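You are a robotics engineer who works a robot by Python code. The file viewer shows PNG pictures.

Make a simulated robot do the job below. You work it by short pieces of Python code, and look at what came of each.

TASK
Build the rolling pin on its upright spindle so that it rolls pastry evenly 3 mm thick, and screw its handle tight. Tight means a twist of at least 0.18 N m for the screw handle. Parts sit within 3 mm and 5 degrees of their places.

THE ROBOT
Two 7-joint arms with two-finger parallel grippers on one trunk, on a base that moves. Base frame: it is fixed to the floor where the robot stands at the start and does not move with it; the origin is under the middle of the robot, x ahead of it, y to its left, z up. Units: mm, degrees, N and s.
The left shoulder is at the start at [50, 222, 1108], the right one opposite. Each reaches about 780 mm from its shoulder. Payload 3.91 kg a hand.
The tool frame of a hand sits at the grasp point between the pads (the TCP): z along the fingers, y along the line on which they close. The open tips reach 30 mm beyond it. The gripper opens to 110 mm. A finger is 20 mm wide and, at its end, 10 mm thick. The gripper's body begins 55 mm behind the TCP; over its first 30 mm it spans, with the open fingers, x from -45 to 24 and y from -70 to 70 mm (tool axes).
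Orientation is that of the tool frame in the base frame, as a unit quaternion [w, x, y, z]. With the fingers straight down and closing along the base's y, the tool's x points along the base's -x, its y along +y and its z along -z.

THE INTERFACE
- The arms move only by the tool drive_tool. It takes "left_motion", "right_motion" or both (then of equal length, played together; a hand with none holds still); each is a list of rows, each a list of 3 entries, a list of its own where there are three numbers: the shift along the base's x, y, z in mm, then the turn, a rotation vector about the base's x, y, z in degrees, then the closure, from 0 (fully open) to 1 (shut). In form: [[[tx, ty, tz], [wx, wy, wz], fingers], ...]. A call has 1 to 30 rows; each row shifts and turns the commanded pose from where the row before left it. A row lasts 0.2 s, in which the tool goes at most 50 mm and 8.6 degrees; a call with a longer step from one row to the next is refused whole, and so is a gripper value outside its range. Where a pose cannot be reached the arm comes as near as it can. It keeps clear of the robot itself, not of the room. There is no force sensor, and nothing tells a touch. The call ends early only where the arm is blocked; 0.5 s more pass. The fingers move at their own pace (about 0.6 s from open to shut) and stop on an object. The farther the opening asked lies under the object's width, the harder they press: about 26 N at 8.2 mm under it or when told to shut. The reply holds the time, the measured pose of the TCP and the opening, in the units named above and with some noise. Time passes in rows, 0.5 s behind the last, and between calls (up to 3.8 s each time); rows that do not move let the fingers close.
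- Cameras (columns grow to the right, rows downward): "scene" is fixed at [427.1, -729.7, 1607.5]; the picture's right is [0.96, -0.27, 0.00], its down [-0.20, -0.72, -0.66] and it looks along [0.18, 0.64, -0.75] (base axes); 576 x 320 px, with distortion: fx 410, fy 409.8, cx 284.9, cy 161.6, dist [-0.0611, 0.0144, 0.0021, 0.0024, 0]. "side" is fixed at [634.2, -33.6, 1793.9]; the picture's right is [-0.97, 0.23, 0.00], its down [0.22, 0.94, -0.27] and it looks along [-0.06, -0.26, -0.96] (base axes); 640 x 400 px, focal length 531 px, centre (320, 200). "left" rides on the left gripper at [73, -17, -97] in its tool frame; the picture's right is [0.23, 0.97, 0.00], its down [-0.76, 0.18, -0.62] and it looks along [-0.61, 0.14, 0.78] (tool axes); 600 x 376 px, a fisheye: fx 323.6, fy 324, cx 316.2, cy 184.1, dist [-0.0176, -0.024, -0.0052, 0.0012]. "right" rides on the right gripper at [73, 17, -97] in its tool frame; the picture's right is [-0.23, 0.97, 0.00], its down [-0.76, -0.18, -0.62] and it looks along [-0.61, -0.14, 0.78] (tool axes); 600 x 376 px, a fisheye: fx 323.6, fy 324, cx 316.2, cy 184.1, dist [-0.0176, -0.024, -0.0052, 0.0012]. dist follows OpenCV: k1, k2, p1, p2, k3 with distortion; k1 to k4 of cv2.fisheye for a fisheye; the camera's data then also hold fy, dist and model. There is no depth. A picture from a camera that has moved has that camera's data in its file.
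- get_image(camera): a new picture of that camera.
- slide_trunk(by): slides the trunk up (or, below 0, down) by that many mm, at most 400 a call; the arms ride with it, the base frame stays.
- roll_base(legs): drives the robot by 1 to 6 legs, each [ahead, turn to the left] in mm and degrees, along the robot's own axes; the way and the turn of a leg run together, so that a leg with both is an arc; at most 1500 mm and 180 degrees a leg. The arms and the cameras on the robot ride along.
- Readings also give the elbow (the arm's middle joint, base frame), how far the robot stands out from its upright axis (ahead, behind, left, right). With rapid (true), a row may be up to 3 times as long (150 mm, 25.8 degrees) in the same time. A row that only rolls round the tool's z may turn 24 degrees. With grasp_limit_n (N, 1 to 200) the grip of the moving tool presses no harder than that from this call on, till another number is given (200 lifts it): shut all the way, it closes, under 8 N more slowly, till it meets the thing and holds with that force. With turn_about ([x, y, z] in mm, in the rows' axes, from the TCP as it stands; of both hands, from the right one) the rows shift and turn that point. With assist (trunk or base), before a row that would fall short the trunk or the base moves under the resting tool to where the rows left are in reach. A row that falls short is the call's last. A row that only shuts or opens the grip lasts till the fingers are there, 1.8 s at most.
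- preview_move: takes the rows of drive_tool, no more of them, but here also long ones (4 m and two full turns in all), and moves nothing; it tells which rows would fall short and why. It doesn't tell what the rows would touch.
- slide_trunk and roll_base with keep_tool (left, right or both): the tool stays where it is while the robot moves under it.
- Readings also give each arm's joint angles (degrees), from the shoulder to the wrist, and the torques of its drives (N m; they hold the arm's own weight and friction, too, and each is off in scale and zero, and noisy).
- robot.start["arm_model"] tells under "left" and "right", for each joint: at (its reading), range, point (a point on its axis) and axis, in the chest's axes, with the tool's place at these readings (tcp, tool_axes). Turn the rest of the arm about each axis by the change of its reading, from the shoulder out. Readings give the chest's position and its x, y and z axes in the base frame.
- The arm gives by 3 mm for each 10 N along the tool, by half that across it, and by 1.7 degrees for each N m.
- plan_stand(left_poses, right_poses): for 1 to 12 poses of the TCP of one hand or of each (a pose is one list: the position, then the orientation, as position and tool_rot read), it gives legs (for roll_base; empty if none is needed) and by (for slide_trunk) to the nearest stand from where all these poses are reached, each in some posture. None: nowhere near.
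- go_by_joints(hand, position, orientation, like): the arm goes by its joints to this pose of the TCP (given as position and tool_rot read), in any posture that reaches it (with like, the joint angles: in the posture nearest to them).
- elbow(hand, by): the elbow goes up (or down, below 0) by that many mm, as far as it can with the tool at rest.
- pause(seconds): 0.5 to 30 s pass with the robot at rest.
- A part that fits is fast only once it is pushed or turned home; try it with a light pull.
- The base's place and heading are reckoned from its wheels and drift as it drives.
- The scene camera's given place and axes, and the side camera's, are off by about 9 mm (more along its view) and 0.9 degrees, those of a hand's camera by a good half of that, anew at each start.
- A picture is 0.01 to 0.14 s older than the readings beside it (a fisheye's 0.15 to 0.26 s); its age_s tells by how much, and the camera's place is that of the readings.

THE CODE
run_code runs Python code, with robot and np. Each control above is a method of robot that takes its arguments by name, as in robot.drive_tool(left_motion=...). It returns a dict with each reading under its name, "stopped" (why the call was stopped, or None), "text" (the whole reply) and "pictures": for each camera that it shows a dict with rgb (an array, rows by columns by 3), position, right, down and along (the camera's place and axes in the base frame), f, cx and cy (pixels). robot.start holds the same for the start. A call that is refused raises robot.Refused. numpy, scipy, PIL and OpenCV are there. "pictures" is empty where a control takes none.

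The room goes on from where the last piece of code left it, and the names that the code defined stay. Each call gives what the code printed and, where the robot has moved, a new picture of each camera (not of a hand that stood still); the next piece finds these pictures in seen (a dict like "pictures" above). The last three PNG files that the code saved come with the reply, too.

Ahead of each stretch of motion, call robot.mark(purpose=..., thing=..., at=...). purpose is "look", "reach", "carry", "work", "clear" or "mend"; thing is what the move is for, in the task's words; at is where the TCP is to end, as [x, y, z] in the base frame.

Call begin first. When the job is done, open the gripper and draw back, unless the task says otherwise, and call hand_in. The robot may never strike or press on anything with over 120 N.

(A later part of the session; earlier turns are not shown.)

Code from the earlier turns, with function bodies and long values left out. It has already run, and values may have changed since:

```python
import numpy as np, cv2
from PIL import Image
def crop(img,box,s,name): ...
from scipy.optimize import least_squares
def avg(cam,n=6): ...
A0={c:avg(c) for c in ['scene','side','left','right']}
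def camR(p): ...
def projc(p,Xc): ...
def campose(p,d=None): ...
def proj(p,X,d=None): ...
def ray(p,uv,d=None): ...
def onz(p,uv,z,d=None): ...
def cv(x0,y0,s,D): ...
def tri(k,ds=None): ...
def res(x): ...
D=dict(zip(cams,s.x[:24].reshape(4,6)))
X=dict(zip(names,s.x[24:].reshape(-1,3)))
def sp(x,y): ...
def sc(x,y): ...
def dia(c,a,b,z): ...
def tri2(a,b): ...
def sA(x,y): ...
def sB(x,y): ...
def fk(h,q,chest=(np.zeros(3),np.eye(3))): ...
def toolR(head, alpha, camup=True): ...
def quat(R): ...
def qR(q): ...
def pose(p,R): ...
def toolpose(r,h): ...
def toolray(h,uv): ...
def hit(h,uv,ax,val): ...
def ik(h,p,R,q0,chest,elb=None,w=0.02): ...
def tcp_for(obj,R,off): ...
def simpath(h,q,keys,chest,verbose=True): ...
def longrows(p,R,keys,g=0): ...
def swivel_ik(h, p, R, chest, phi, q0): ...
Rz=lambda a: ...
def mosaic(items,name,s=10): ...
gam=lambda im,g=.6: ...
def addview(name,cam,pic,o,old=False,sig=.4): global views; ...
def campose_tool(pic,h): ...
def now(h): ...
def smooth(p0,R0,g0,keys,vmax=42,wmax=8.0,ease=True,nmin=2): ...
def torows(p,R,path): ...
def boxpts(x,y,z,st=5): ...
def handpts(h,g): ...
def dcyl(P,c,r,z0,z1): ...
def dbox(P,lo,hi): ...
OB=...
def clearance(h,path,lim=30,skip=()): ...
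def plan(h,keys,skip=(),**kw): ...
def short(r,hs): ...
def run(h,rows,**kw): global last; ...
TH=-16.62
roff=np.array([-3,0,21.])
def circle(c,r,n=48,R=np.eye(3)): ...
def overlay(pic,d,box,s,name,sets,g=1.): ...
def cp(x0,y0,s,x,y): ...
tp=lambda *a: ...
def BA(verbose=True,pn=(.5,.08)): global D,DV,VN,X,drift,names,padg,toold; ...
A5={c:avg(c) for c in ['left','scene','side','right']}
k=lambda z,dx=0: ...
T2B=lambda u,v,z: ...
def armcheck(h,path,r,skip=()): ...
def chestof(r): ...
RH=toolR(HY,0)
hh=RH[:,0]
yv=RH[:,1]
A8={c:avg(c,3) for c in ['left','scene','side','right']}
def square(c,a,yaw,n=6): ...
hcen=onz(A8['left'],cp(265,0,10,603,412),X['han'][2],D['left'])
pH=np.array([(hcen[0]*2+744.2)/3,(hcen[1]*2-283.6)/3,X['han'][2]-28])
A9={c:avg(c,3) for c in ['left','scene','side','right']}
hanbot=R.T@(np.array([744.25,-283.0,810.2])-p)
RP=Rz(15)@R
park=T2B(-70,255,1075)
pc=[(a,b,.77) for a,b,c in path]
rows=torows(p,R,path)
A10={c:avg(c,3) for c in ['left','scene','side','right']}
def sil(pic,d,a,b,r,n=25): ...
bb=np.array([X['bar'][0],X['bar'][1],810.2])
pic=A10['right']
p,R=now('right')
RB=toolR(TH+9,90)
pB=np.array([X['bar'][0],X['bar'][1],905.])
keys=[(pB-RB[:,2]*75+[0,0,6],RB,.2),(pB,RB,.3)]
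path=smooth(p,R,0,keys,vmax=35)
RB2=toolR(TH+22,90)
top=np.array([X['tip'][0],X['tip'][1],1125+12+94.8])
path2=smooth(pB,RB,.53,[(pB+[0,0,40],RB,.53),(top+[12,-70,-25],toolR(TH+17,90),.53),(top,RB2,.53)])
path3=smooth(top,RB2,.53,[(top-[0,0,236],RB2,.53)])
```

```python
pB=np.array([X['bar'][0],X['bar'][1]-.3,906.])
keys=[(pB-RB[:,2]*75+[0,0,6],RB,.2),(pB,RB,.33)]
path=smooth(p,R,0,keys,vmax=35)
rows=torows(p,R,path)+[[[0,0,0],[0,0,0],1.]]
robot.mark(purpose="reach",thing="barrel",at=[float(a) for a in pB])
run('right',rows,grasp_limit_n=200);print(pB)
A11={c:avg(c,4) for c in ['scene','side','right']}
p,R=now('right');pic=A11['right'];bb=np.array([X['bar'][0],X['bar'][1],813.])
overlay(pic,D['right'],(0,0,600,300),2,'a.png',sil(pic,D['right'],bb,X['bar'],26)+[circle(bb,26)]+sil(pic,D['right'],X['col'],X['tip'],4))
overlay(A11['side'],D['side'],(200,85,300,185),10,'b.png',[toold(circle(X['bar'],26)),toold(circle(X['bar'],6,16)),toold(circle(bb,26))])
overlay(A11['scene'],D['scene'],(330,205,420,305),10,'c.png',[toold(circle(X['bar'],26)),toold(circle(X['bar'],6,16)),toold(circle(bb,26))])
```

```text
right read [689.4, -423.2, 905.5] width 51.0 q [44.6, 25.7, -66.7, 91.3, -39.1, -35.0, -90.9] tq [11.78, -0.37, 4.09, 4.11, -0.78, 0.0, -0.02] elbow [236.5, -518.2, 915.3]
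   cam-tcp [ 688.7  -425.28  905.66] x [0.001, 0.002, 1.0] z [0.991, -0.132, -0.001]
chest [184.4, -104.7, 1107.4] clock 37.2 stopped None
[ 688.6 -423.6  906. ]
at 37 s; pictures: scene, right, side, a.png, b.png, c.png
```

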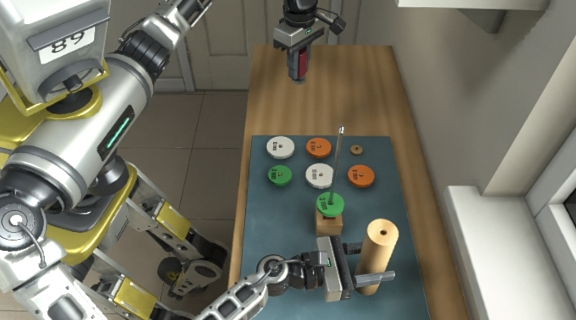

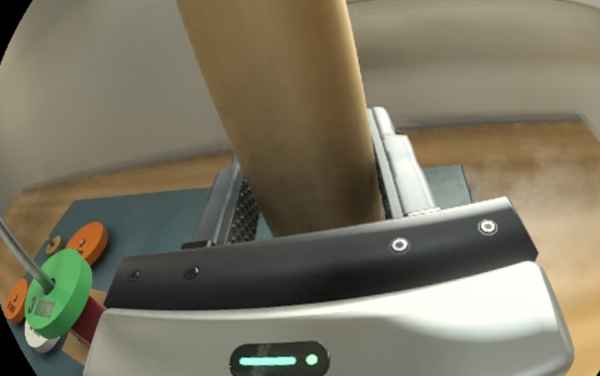

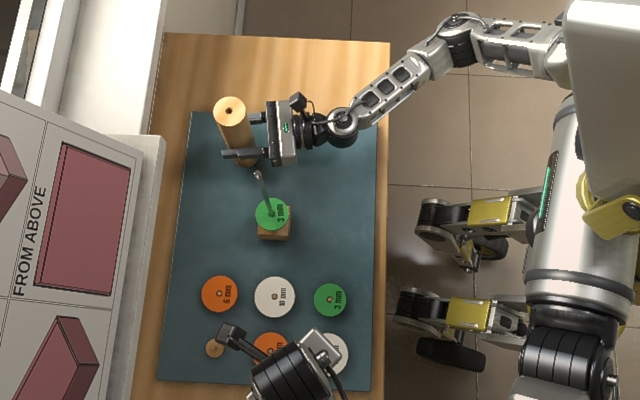

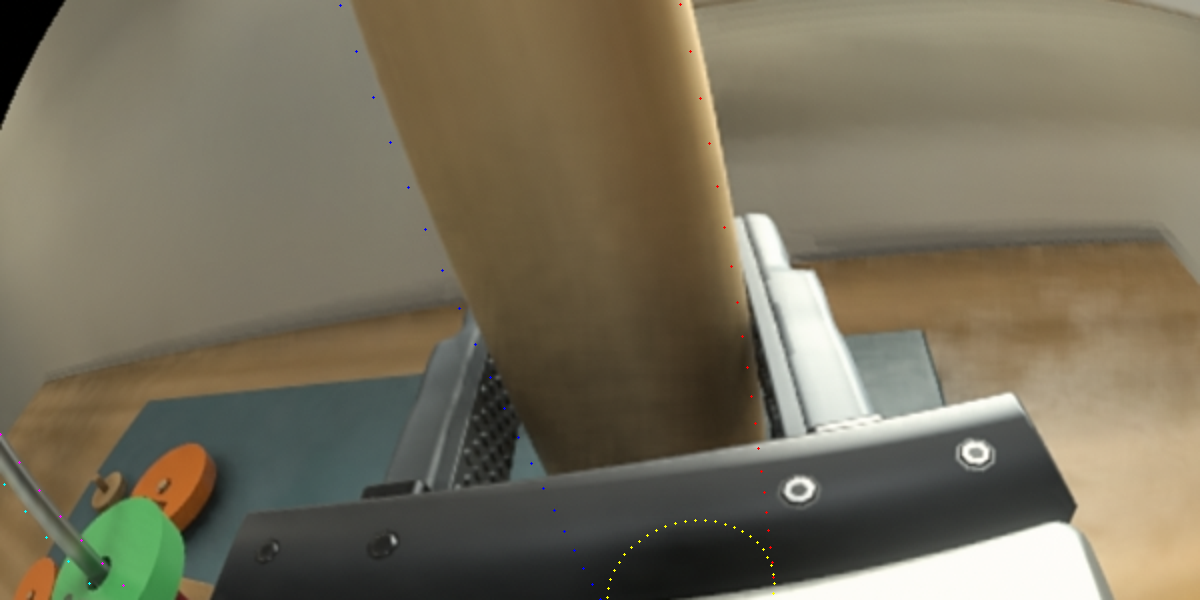

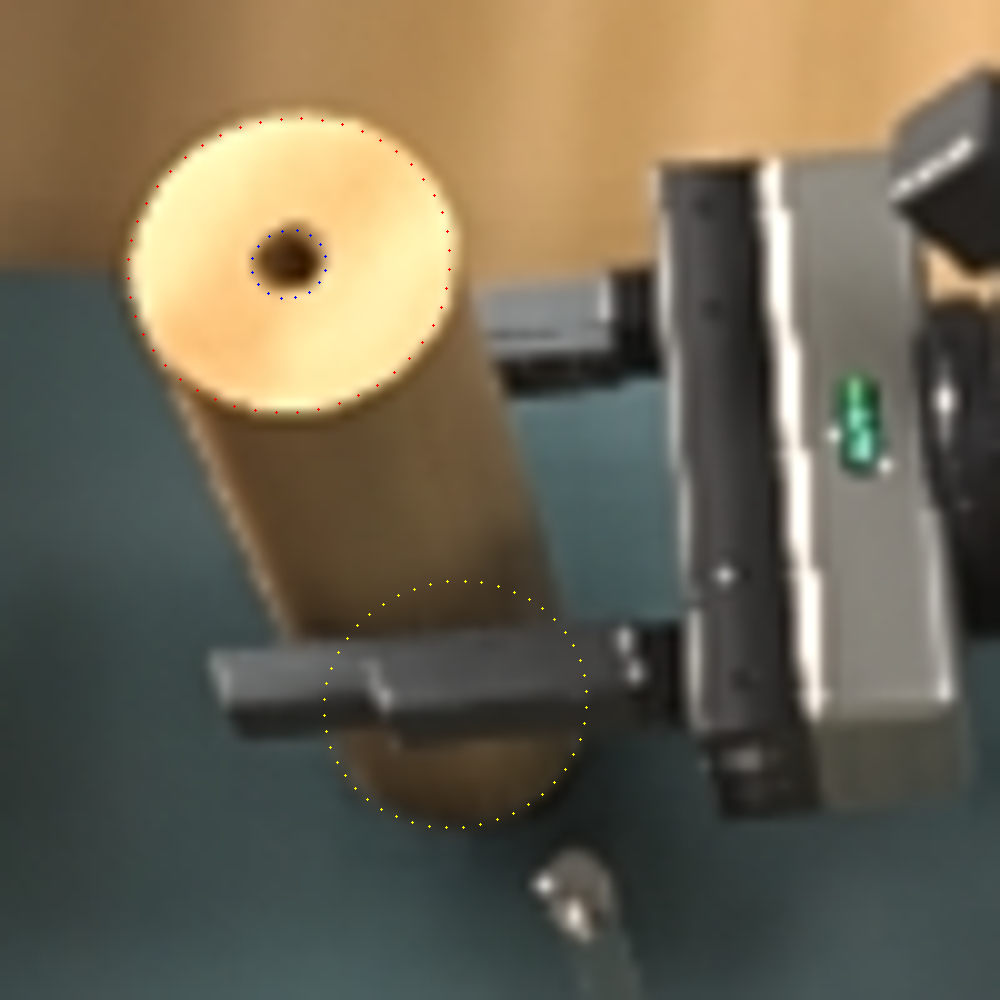

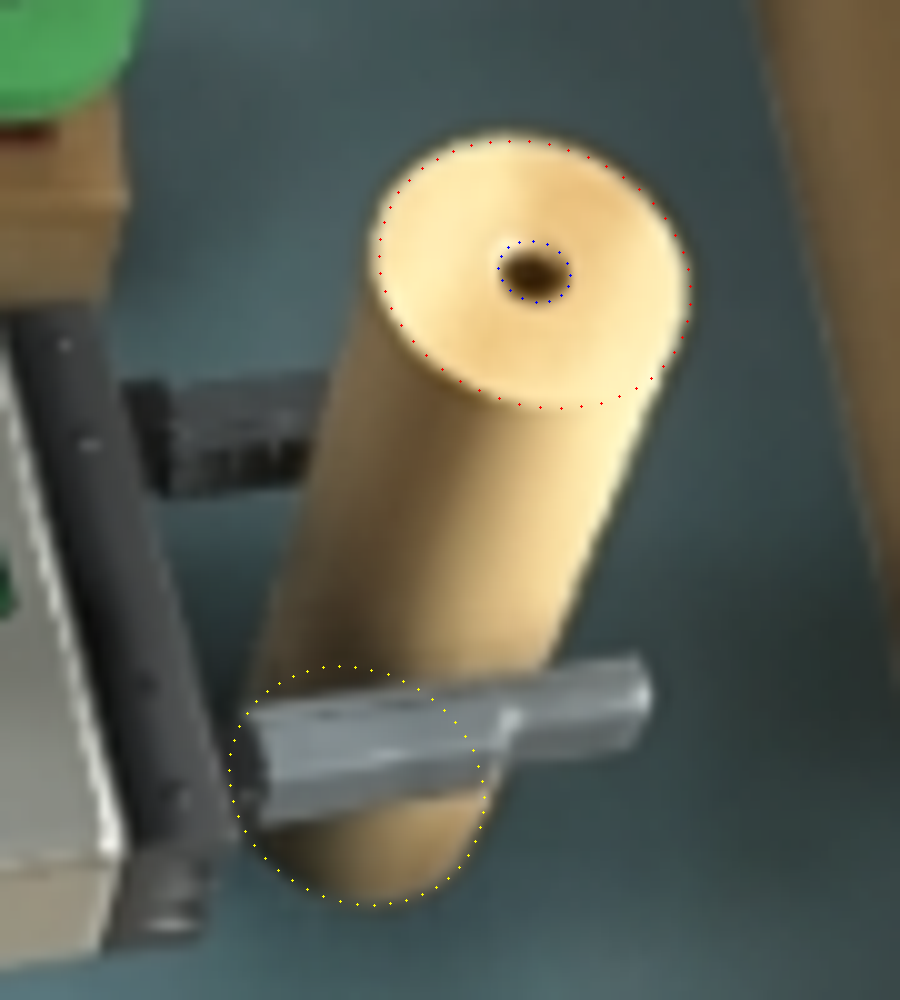

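```python
del OB['bar']
p=np.array([688.7,-423.5,905.7]);R=RB
top=np.array([X['tip'][0],X['tip'][1],1125+10+92.7])
path=smooth(p,R,1,[(p+[0,0,25],R,1),(p+[0,0,70],R,1),(top+[16,-85,-30],toolR(TH+17,90),1),(top+[6,-35,4],toolR(TH+20.5,90),1),(top,RB2,1)],vmax=38)
print(len(path),clearance('right',[(a,b,.53) for a,b,c in path],lim=40))
print([ (round(float(OB['spindle'](np.r_[circle(a-[0,0,93],26),[a-[0,0,93]]]).min())),round(float(OB['shelf'](circle(a+[0,0,107],26)).min()))) for a,b,c in path])
rows=torows(p,R,path);print(robot.preview_move(right_motion=rows)['text'])
robot.mark(purpose="carry",thing="barrel",at=[float(top[0]),float(top[1]),994.])
run('right',rows);print(top)
A12={c:avg(c,6) for c in ['scene','side','right']}
bt=top+[0,0,106.8];bb=top-[0,0,92.7]
def showbar(A,bt,bb):
    for c,box,s,n in (('side',(205,110,300,225),10,'a.png'),('scene',(310,20,400,160),8,'b.png')):
        a,b=toold(bb)[0],toold(bt)[0]
        overlay(A[c],D[c],box,s,n,[toold(circle(bt,26)),toold(circle(bt,6,16)),toold(circle(bb,26))]+[np.vstack(sil(A[c],D[c],a,b,26))]+[np.vstack(sil(A[c],D[c],toold(X['col'])[0],toold(X['tip'])[0],4,40))])
showbar(A12,bt,bb)
```

```text
13 {}
[(136, 319), (127, 291), (125, 260), (122, 230), (115, 199), (105, 170), (93, 141), (78, 114), (61, 92), (37, 72), (14, 53), (13, 44), (9, 42)]
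every row is in reach
right read [658.8, -270.8, 1226.9] width 51.0 q [91.2, 16.6, -67.4, 109.3, 21.2, -62.2, -114.3] tq [12.53, 0.1, 6.2, -0.01, -1.29, 0.75, -0.06] elbow [340.5, -522.6, 1120.0]
   cam-tcp [ 658.17 -270.65 1227.78] x [0.002, -0.0, 1.0] z [0.995, 0.095, -0.002]
chest [184.6, -104.7, 1107.4] clock 40.2 stopped None
[ 659.35 -270.06 1227.7 ]
at 40 s; pictures: scene, right, side, a.png, b.png
```

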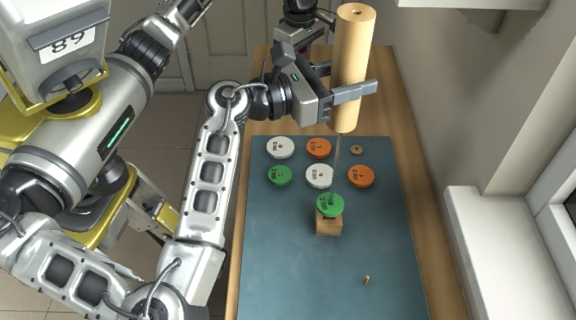

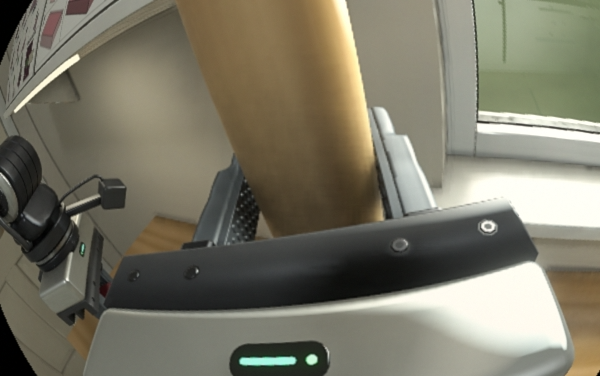

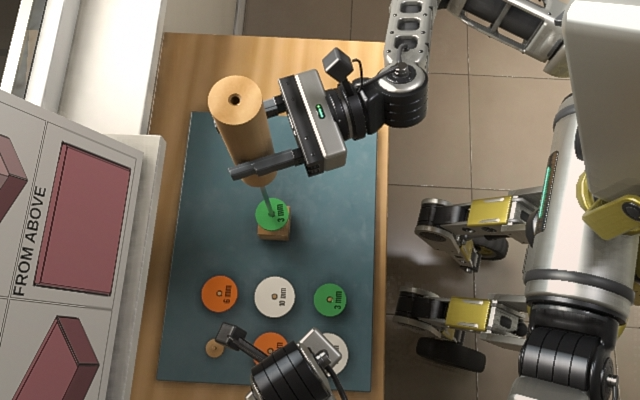

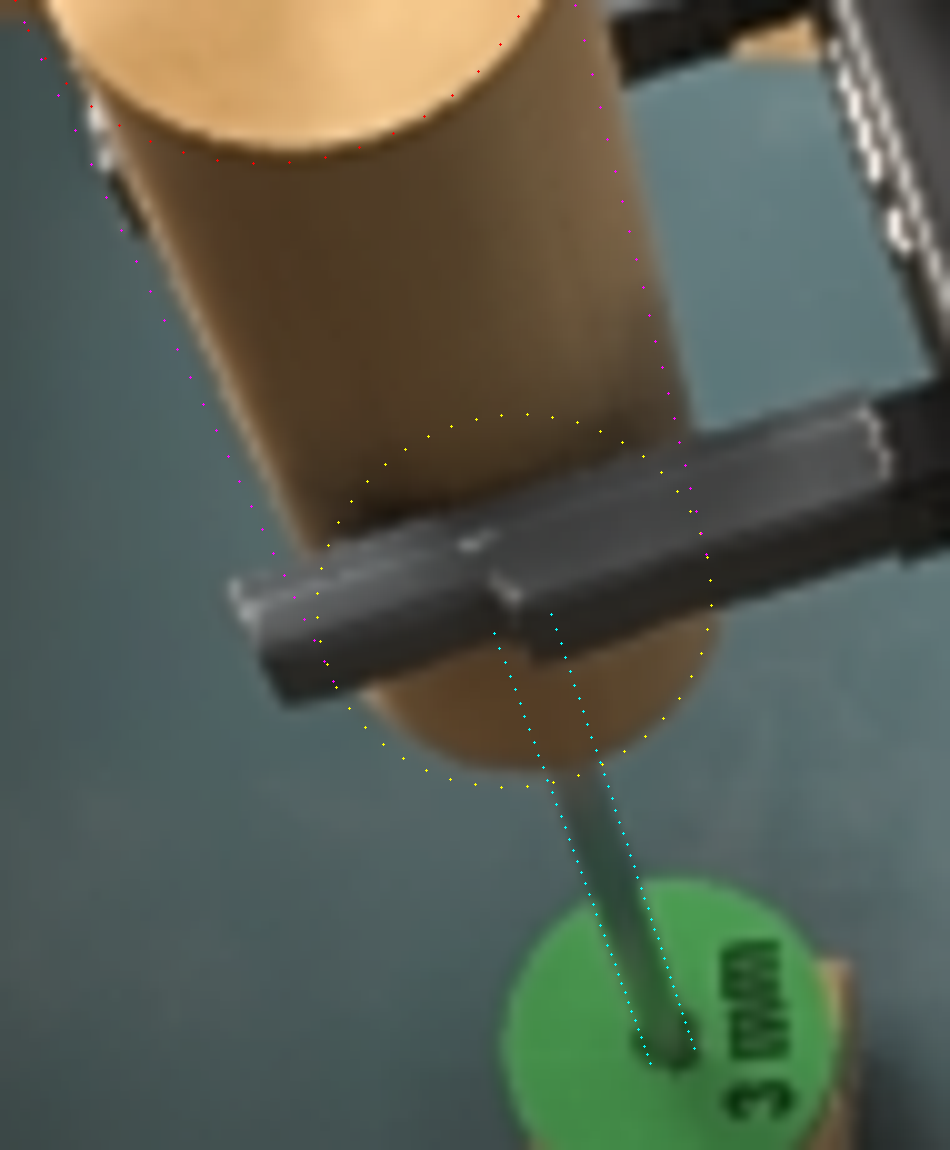

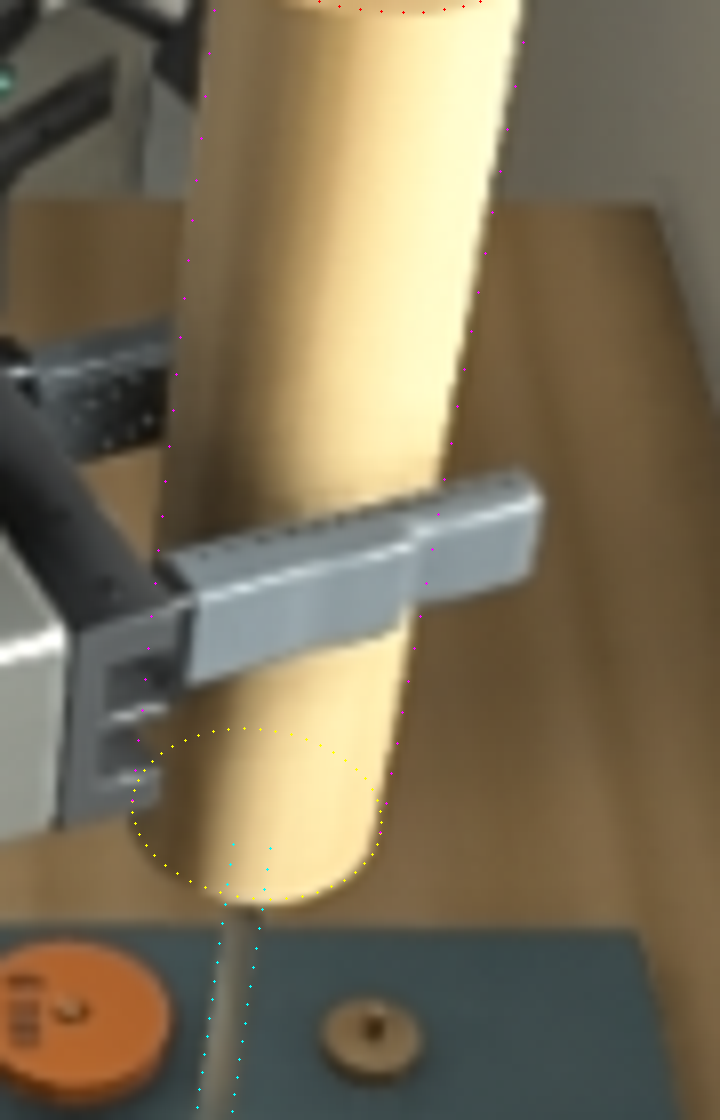

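```python
from scipy.ndimage import map_coordinates
def edgefind(pic,uv,nrm,w=3.,gm=1.):
    im=(pic['rgbf']/255.)**gm;ts=np.arange(-w-1,w+1.01,.1);tg=np.array([-nrm[1],nrm[0]])
    prof=0
    for o in (-.7,0,.7):
        P=uv[None]+ts[:,None]*nrm+o*tg
        prof=prof+np.stack([map_coordinates(im[...,c],[P[:,1],P[:,0]],order=1,mode='nearest') for c in range(3)],1)/3
    g=np.linalg.norm(prof[12:]-prof[:-12],axis=1);tt=ts[6:-6];i=np.argmax(g)
    m=(np.abs(tt-tt[i])<1.2);ww=np.maximum(g[m]-.5*g[i],0);t=(tt[m]*ww).sum()/ww.sum()
    return t,g[i]
def axisR(e):
    e=e/np.linalg.norm(e);x=np.cross([0,1,0],e);x/=np.linalg.norm(x);return np.array([x,np.cross(e,x),e]).T
def cylcurves(pic,d,a,b,r,old):
    if old:a,b=toold(a)[0],toold(b)[0]
    Ra=axisR(b-a);s1,s2=sil(pic,d,a,b,r,40)
    return dict(top=circle(b,r,60,Ra),bot=circle(a,r,60,Ra),s1=s1,s2=s2),a,b
def fitcurves(model,x0,vs,prior=None,iters=4,w=3.,show=None,gm=1.):
    # vs: list of (pic,d,keep(name,uv)->bool); model(x,pic,d)->dict of 3D polylines
    x=np.array(x0,float)
    for it in range(iters):
        M=[]
        for vi,(pic,d,keep) in enumerate(vs):
            for nm,P in model(x,pic,d).items():
                U=proj(pic,P,d);T=np.gradient(U,axis=0);T/=np.linalg.norm(T,axis=1)[:,None];N=np.c_[T[:,1],-T[:,0]]
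                H,W=pic['rgb'].shape[:2]
                for i in range(len(U)):
                    if not(3<U[i,0]<W-4 and 2<U[i,1]<H-4) or not keep(nm,U[i],i):continue
                    t,g=edgefind(pic,U[i],N[i],w if it<2 else min(w,1.8),gm)
                    if g>.04:M.append((vi,nm,i,U[i]+t*N[i],N[i]))
        def f(x):
            U=[{nm:proj(pic,P,d) for nm,P in model(x,pic,d).items()} for pic,d,_ in vs]
            r=[(U[vi][nm][i]-q)@n/.3 for vi,nm,i,q,n in M]
            return np.r_[r,prior(x) if prior else []]
        s=least_squares(f,x,loss='cauchy',f_scale=1.5);x=s.x
    e=s.fun[:len(M)]*.3;st={}
    for (vi,nm,*_),ee in zip(M,e):st.setdefault((vi,nm),[]).append(ee)
    print({k:(len(v),round(float(np.median(v)),2),round(float(np.std(v)),2)) for k,v in st.items()})
    if show:
        for vi,(box,sc_,name) in show.items():
            pic,d,_=vs[vi];overlay(pic,d,box,sc_,name,list(model(x,pic,d).values()))
            im=np.array(Image.open(name))
            for m in M:
                if m[0]==vi:q=(m[3]+.5-box[:2])*sc_;cv2.circle(im,(int(q[0]),int(q[1])),2,(0,255,0),-1)
            Image.fromarray(im).save(name)
    return x
def barmodel(x,pic,d):
    cs,a,b=cylcurves(pic,d,x[:3],x[3:6],x[6],True);_,C=campose(pic,d)
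    v=(C-a)[:2];v/=np.linalg.norm(v);near=((cs['bot']-a)[:,:2]@v)>0.25*x[6]
    if not hasattr(barmodel,'c'):barmodel.c={}
    idx=barmodel.c.setdefault(id(pic),np.roll(np.arange(60),-int(np.argmin((cs['bot']-a)[:,:2]@v)))[17:44])
    cs['bot']=cs['bot'][idx];return cs
def keepside(nm,u,i):
    if nm=='top':return True
    y=u[1]+ (u[0]-260)*.27   # finger band
    if 151<y<176:return False
    return not(nm in('s1','s2') and u[1]<120 and u[0]>250)
def keepscene(nm,u,i):
    if nm=='top':return u[1]>8 or u[0]>350
    if u[0]<345 and (u[1]>55 and u[1]<124):return False
    return not(u[0]>355 and 77<u[1]<100)
xb=fitcurves(barmodel,np.r_[bb,bt,26],[(A12['side'],D['side'],keepside),(A12['scene'],D['scene'],keepscene)],prior=lambda x:[(x[6]-26)/.05],show={0:((200,65,300,200),8,'a.png'),1:((315,0,390,145),8,'b.png')})
print(xb,np.linalg.norm(xb[3:6]-xb[:3]))
x0=fitcurves(barmodel,np.r_[688.6,-423.3,813,688.6,-423.3,1012.5,26],[(A0['side'],D['side'],lambda *a:True),(A0['scene'],D['scene'],lambda *a:True)],prior=lambda x:[(x[6]-26)/.05])
print(x0,np.linalg.norm(x0[3:6]-x0[:3]))
```

```text
{(0, 'top'): (60, 0.12, 0.18), (0, 'bot'): (21, 0.09, 0.39), (0, 's1'): (16, -0.22, 0.11), (0, 's2'): (27, 1.53, 1.07), (1, 'top'): (50, -0.12, 0.43), (1, 'bot'): (25, -0.06, 0.36), (1, 's1'): (32, 0.07, 0.13), (1, 's2'): (14, 0.16, 0.69)}
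[ 657.06 -271.49 1135.6   656.95 -271.23 1334.46   25.96] 198.8589795407231
{(0, 'top'): (60, 0.1, 0.11), (0, 'bot'): (27, -0.11, 0.33), (0, 's1'): (40, -0.02, 0.64), (0, 's2'): (40, -0.06, 0.92), (1, 'top'): (58, -0.05, 0.41), (1, 'bot'): (27, 0.05, 0.22), (1, 's1'): (40, -0.08, 0.07), (1, 's2'): (40, -0.05, 0.46)}
[ 688.16 -423.07  814.58  687.79 -423.08 1013.41   26.13] 198.8343337131521
at 40 s; pictures: a.png, b.png
```

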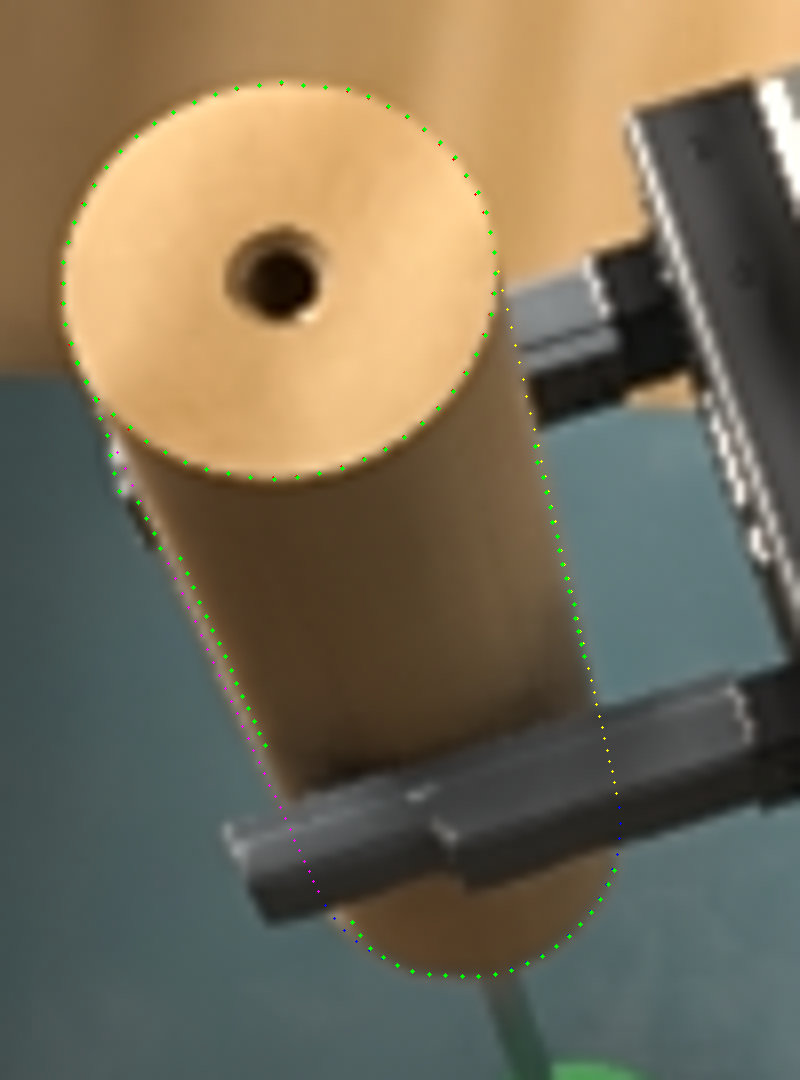

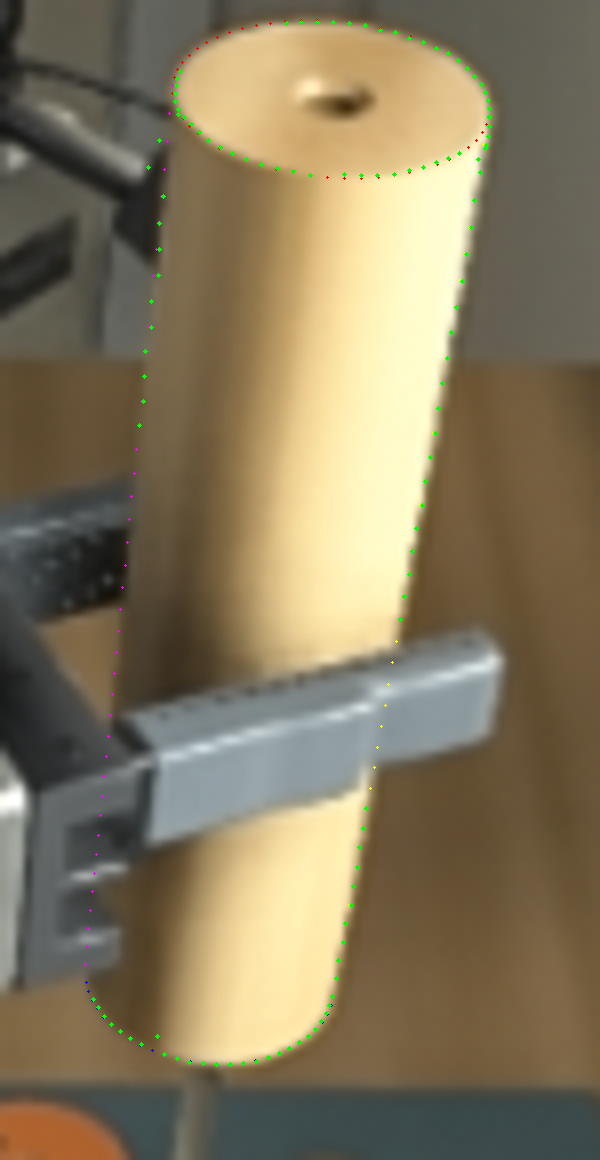

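```python
def spmodel(x,pic,d):
    a=np.array([x[0],x[1],915.]);b=np.array([x[2],x[3],1105.]);s1,s2=sil(pic,d,toold(a)[0],toold(b)[0],x[4],40);return dict(s1=s1,s2=s2)
for A in (A0,A10,A11):
    xs=fitcurves(spmodel,[659.5,-270,659.4,-270,4],[(A['side'],D['side'],lambda *a:True),(A['scene'],D['scene'],lambda *a:True)],prior=lambda x:[(x[4]-4)/.2,(x[1]+270)/.3,(x[3]+270)/.3],w=1.8)
    print(xs)
mosaic([(A['side']['rgb'],(248,164,268,186)) for A in (A0,A5,A10,A11)],'a.png',16)
mosaic([(A['scene']['rgb'],(331,118,351,140)) for A in (A0,A5,A10,A11)],'b.png',16)
print(proj(A0['side'],toold(X['tip']),D['side'])+.5-[248,164],proj(A0['scene'],toold(X['tip']),D['scene'])+.5-[331,118])
```

```text
{(0, 's1'): (17, 0.2, 1.12), (0, 's2'): (38, 0.02, 0.81), (1, 's1'): (40, -0.22, 1.08), (1, 's2'): (40, -0.0, 0.68)}
[ 660.27 -268.24  659.07 -270.25    3.51]
{(0, 's1'): (31, 0.0, 0.64), (0, 's2'): (40, -0.01, 0.52), (1, 's1'): (40, -1.53, 1.02), (1, 's2'): (40, -0.04, 0.65)}
[ 659.41 -268.84  659.27 -269.73    3.58]
{(0, 's1'): (38, 0.04, 0.34), (0, 's2'): (35, -0.07, 0.6), (1, 's1'): (40, -1.58, 1.0), (1, 's2'): (37, 0.13, 0.71)}
[ 659.57 -268.75  658.8  -269.92    3.53]
[[9.3  8.38]] [[10.5  7.8]]
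at 40 s; pictures: a.png, b.png
```

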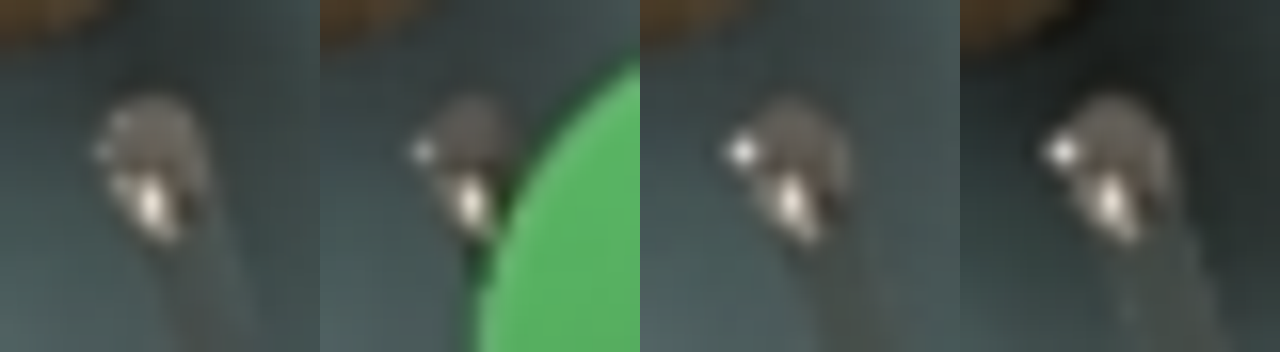

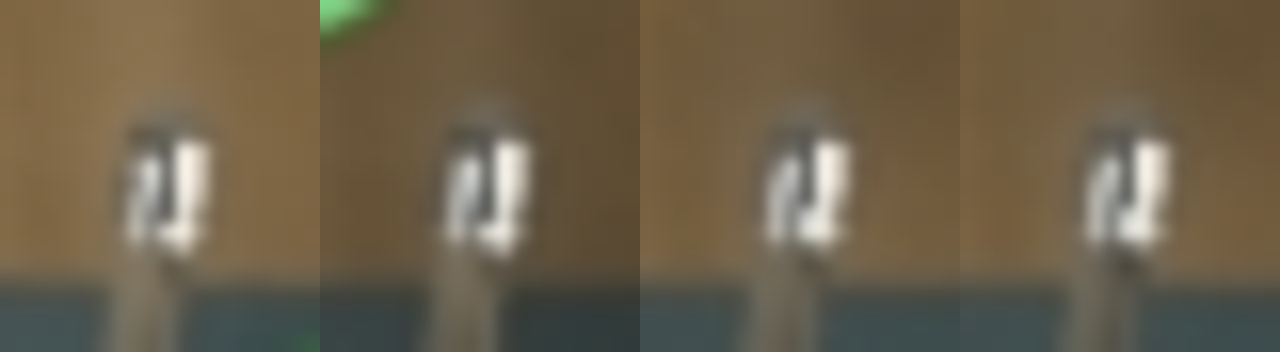

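```python
Z=[0,0,0]
rows=[[[2.1,1.6,-3],Z,1.],[[0,0,-5],Z,1.],[[0,0,-4],Z,1.],[[0,0,-4],Z,1.],[[0,0,-4],Z,1.]]
run('right',rows)
A13={c:avg(c,4) for c in ['scene','side','right']}
def keepside(nm,u,i):
    if nm=='top':return True
    y=u[1]+ (u[0]-260)*.27
    if 154<y<181 or nm=='s2':return False
    return not(nm in('s1','s2') and u[1]<128 and u[0]>250)
def keepscene(nm,u,i):
    if nm=='top':return True
    if u[0]<345 and (u[1]>60 and u[1]<134):return False
    return not(u[0]>352 and 86<u[1]<112)
xb2=fitcurves(barmodel,xb+np.array([2.1,1.6,-20,2.1,1.6,-20,0]),[(A13['side'],D['side'],keepside),(A13['scene'],D['scene'],keepscene)],prior=lambda x:[(x[6]-26)/.05],show={0:((200,70,300,205),7,'a.png'),1:((315,5,390,155),7,'b.png')})
print(xb2)
```

```text
right read [661.4, -268.4, 1207.6] width 51.0 q [88.8, 16.6, -68.8, 110.1, 17.7, -61.6, -112.9] tq [13.08, -1.04, 5.98, 0.17, -1.38, 0.54, -0.02] elbow [336.5, -521.6, 1108.4]
   cam-tcp [ 660.86 -269.38 1207.52] x [0.003, 0.001, 1.0] z [0.996, 0.094, -0.003]
chest [184.6, -104.7, 1107.4] clock 41.6 stopped None
{(0, 'top'): (60, 0.03, 0.19), (0, 'bot'): (22, 0.02, 0.52), (0, 's1'): (14, -0.08, 0.22), (1, 'top'): (59, -0.09, 0.35), (1, 'bot'): (23, -0.02, 0.13), (1, 's1'): (29, 0.07, 0.13), (1, 's2'): (12, 0.24, 0.18)}
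[ 660.12 -269.95 1115.59  660.04 -269.79 1314.4    25.97]
at 42 s; pictures: scene, right, side, a.png, b.png
```

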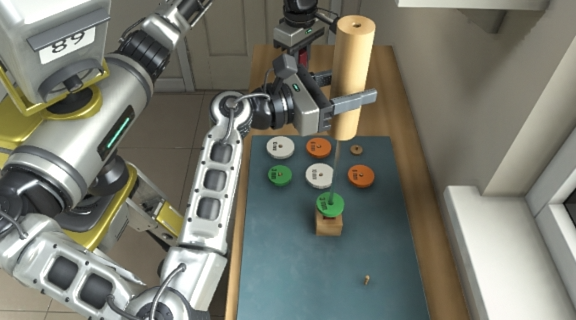

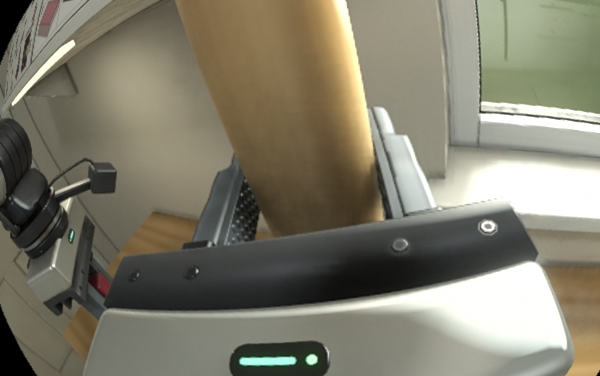

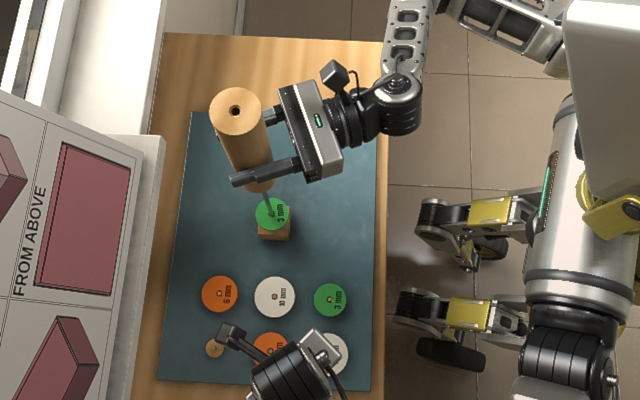

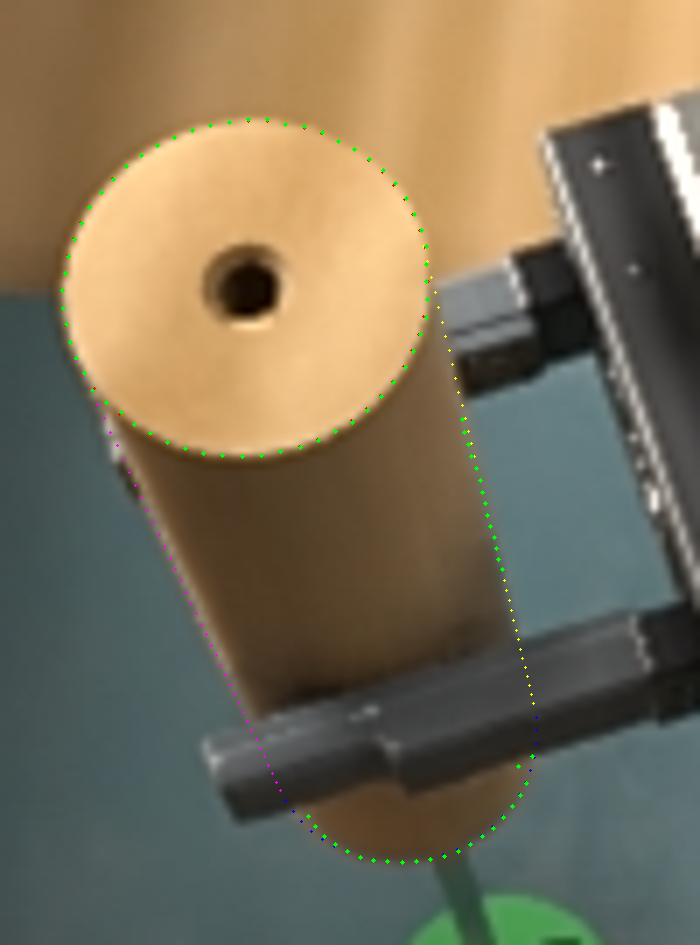

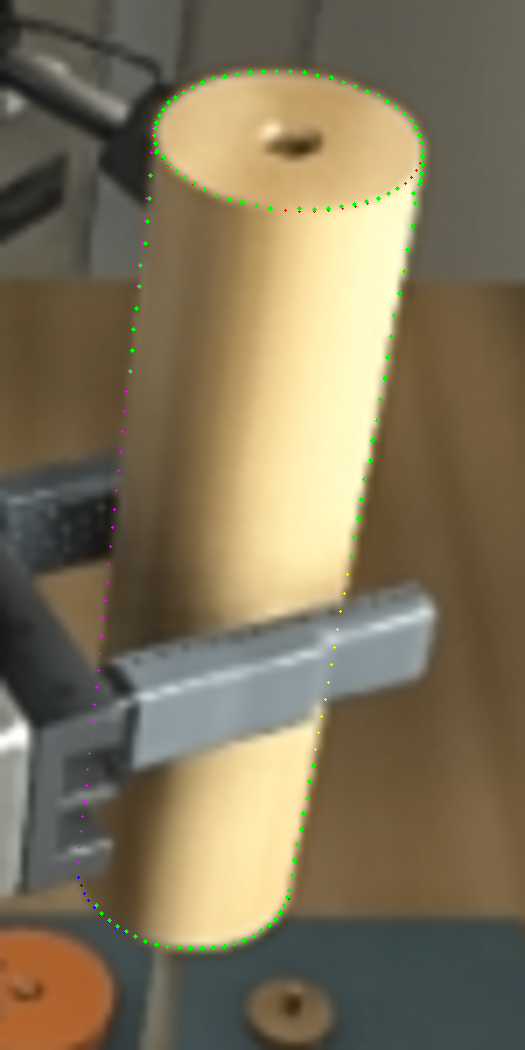

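```python
steps=[10,20,26,26,26,26,26,24,16,9,4.5];print(sum(steps))
rows=[[[-.5 if i==0 else 0,0,-float(s)],Z,1.] for i,s in enumerate(steps)]
run('right',rows)
A14={c:avg(c,4) for c in ['scene','side','right']}
bb=np.array([659.5,-270,901.]);bt=bb+[0,0,200]
for c,box,s,n in (('side',(225,150,320,245),10,'a.png'),('scene',(295,110,385,240),8,'b.png')):
    overlay(A14[c],D[c],box,s,n,[toold(circle(bt,26)),toold(circle(bb,26)),toold(circle(bb,29)),toold(circle(X['tip'],3.3,12))])
```

```text
213.5
right read [660.0, -268.8, 993.4] width 51.0 q [60.7, 19.6, -81.8, 109.5, -21.4, -51.7, -98.8] tq [11.81, -2.24, 5.06, 3.74, -1.18, 0.47, 0.05] elbow [301.8, -518.2, 969.3]
   cam-tcp [ 660.47 -268.96  992.86] x [0.003, 0.003, 1.0] z [0.996, 0.094, -0.003]
chest [184.5, -104.8, 1107.4] clock 44.1 stopped None
at 44 s; pictures: scene, right, side, a.png, b.png
```

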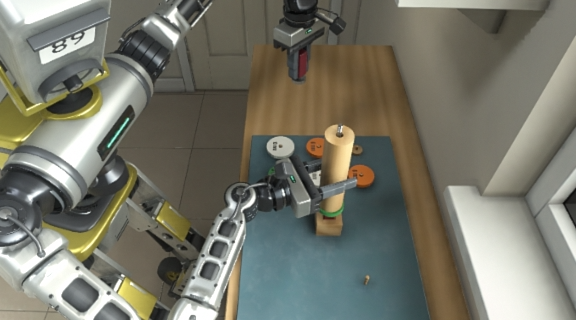

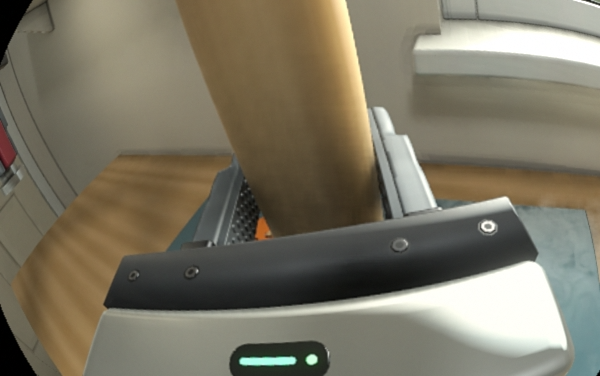

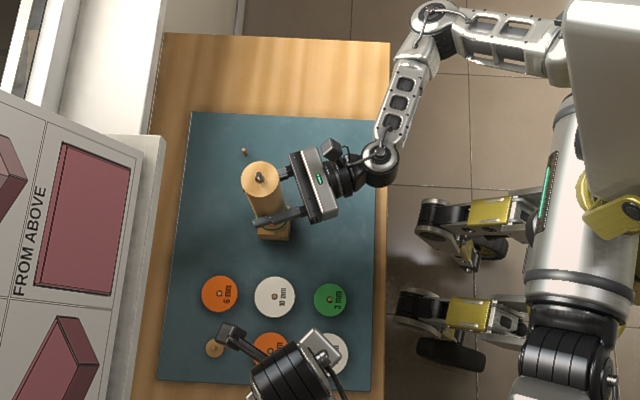

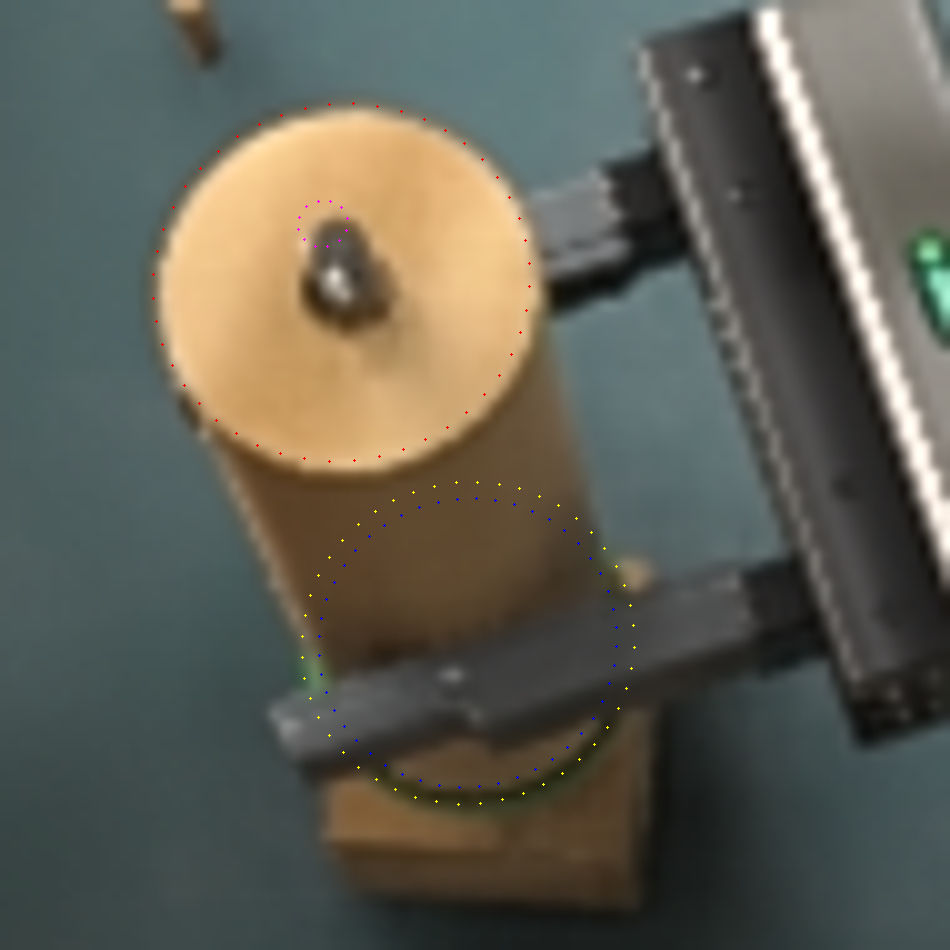

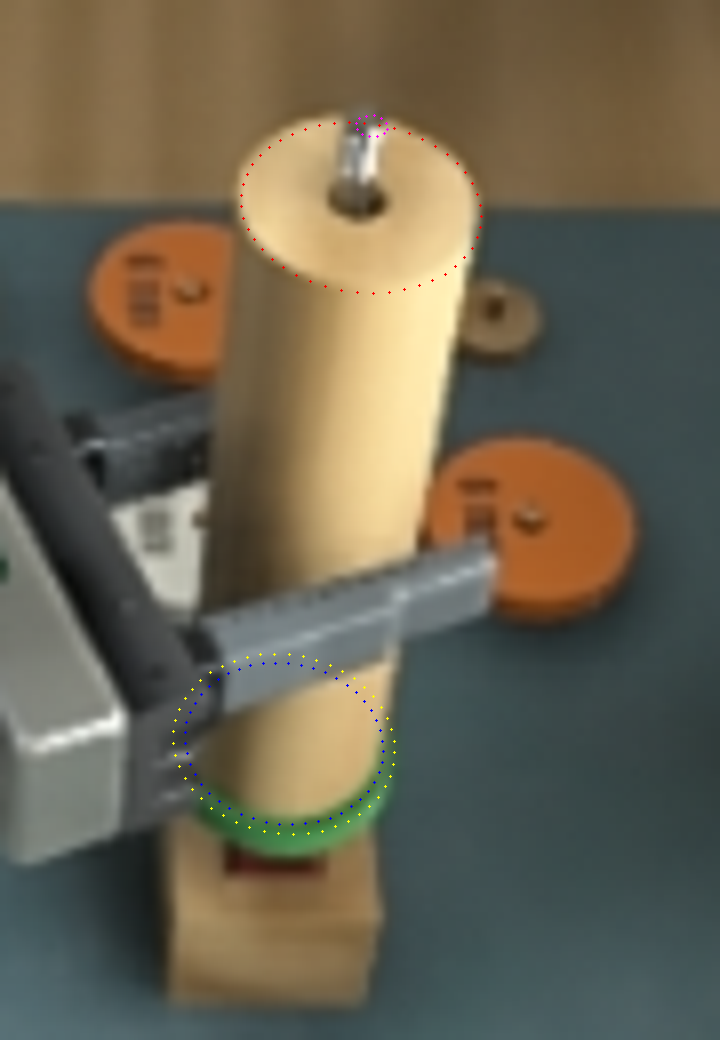

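```python
OB['barrel']=lambda P:dcyl(P,X['col'],27,901,1101);OB['peg']=lambda P:dcyl(P,X['bar'],5,800,840)
lp,lR=now('left');OB['lefthand']=lambda P:dcyl(P,lp,100,lp[2]-52,1400)
p,R=now('right');p=(p+np.array(last['right_position']))/2
RG=toolR(TH+45,45);pG1=tcp_for(X['G1']-[0,0,4.8],RG,roff);preG=pG1-RG[:,2]*30+[0,0,32]
keys=[(p-R[:,2]*35,R,.25),(p-R[:,2]*72+[0,5,-3],toolR(TH+25,85),.25),(preG+[-5,-45,55],toolR(TH+39,58),.27),(preG,RG,.27)]
path=smooth(p,R,.25,keys,vmax=38)
print(len(path),clearance('right',path,lim=40),armcheck('right',path,last));print(clearance('right',[(pG1,RG,.33)]))
rows=torows(p,R,path)
RG2=toolR(TH+28,45)
print(robot.preview_move(right_motion=rows+longrows(preG,RG,[(0,pG1,RG),(0,pG1+[0,0,50],RG),(0,tcp_for(X['tip']+[0,0,20],RG2,roff),RG2)]))['text'])
```

```text
10 {'spindle': (36.3, 'f1', 0), 'barrel': (13.8, 'f1', 0)} ({}, array([  74.,    5.,  -92.,  112.,   37.,  -65., -123.]), array([ 365., -468., 1022.]))
{'mat': (4.5, 'f1', 0), 'G1': (7.9, 'f2', 0), 'W1': (23.8, 'f1', 0), 'W2': (19.0, 'f2', 0)}
every row is in reach
at 44 s; pictures: scene, side
```

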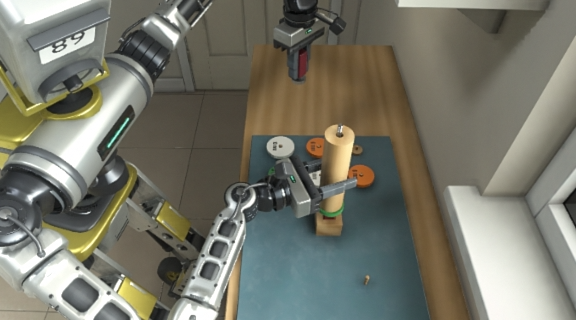

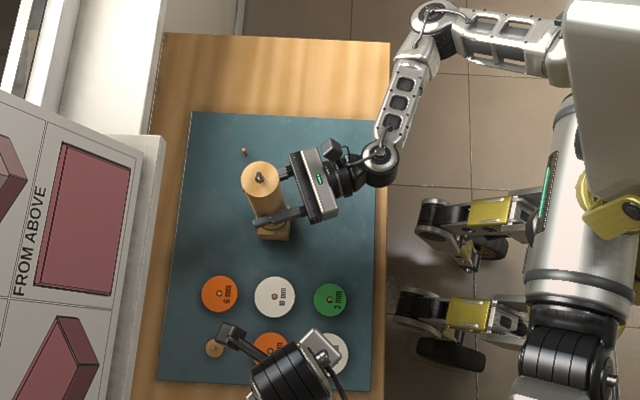

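```python
robot.mark(purpose="clear",thing="barrel",at=[float(a) for a in keys[1][0]])
robot.drive_tool(right_motion=[[Z,Z,.25]])
robot.mark(purpose="reach",thing="second 3 mm ring",at=[float(a) for a in pG1])
run('right',rows)
A15={c:avg(c,4) for c in ['scene','side','right']}
overlay(A15['right'],D['right'],(130,20,480,280),4,'a.png',[circle(X['G1'],29),circle(X['G1'],6.2,16),circle(X['W1'],36),circle(X['W2'],36),circle(X['O2'],32.5)])
mosaic([(A['side']['rgb'],(236,156,284,204)) for A in (A14,A15)],'b.png',14)
mosaic([(A['scene']['rgb'],(318,115,366,163)) for A in (A14,A15)],'c.png',14)
```

```text
right read [563.0, -125.4, 897.9] width 81.1 q [74.2, 4.8, -92.6, 112.4, 37.1, -64.6, -122.0] tq [9.83, -1.32, 4.79, 2.24, -0.77, 0.45, 0.02] elbow [364.5, -467.0, 1021.4]
   cam-tcp [ 563.53 -125.08  898.29] x [0.623, 0.331, 0.709] z [0.623, 0.337, -0.706]
chest [184.3, -104.7, 1107.4] clock 47.1 stopped None
at 47 s; pictures: scene, right, side, a.png, b.png, c.png
```

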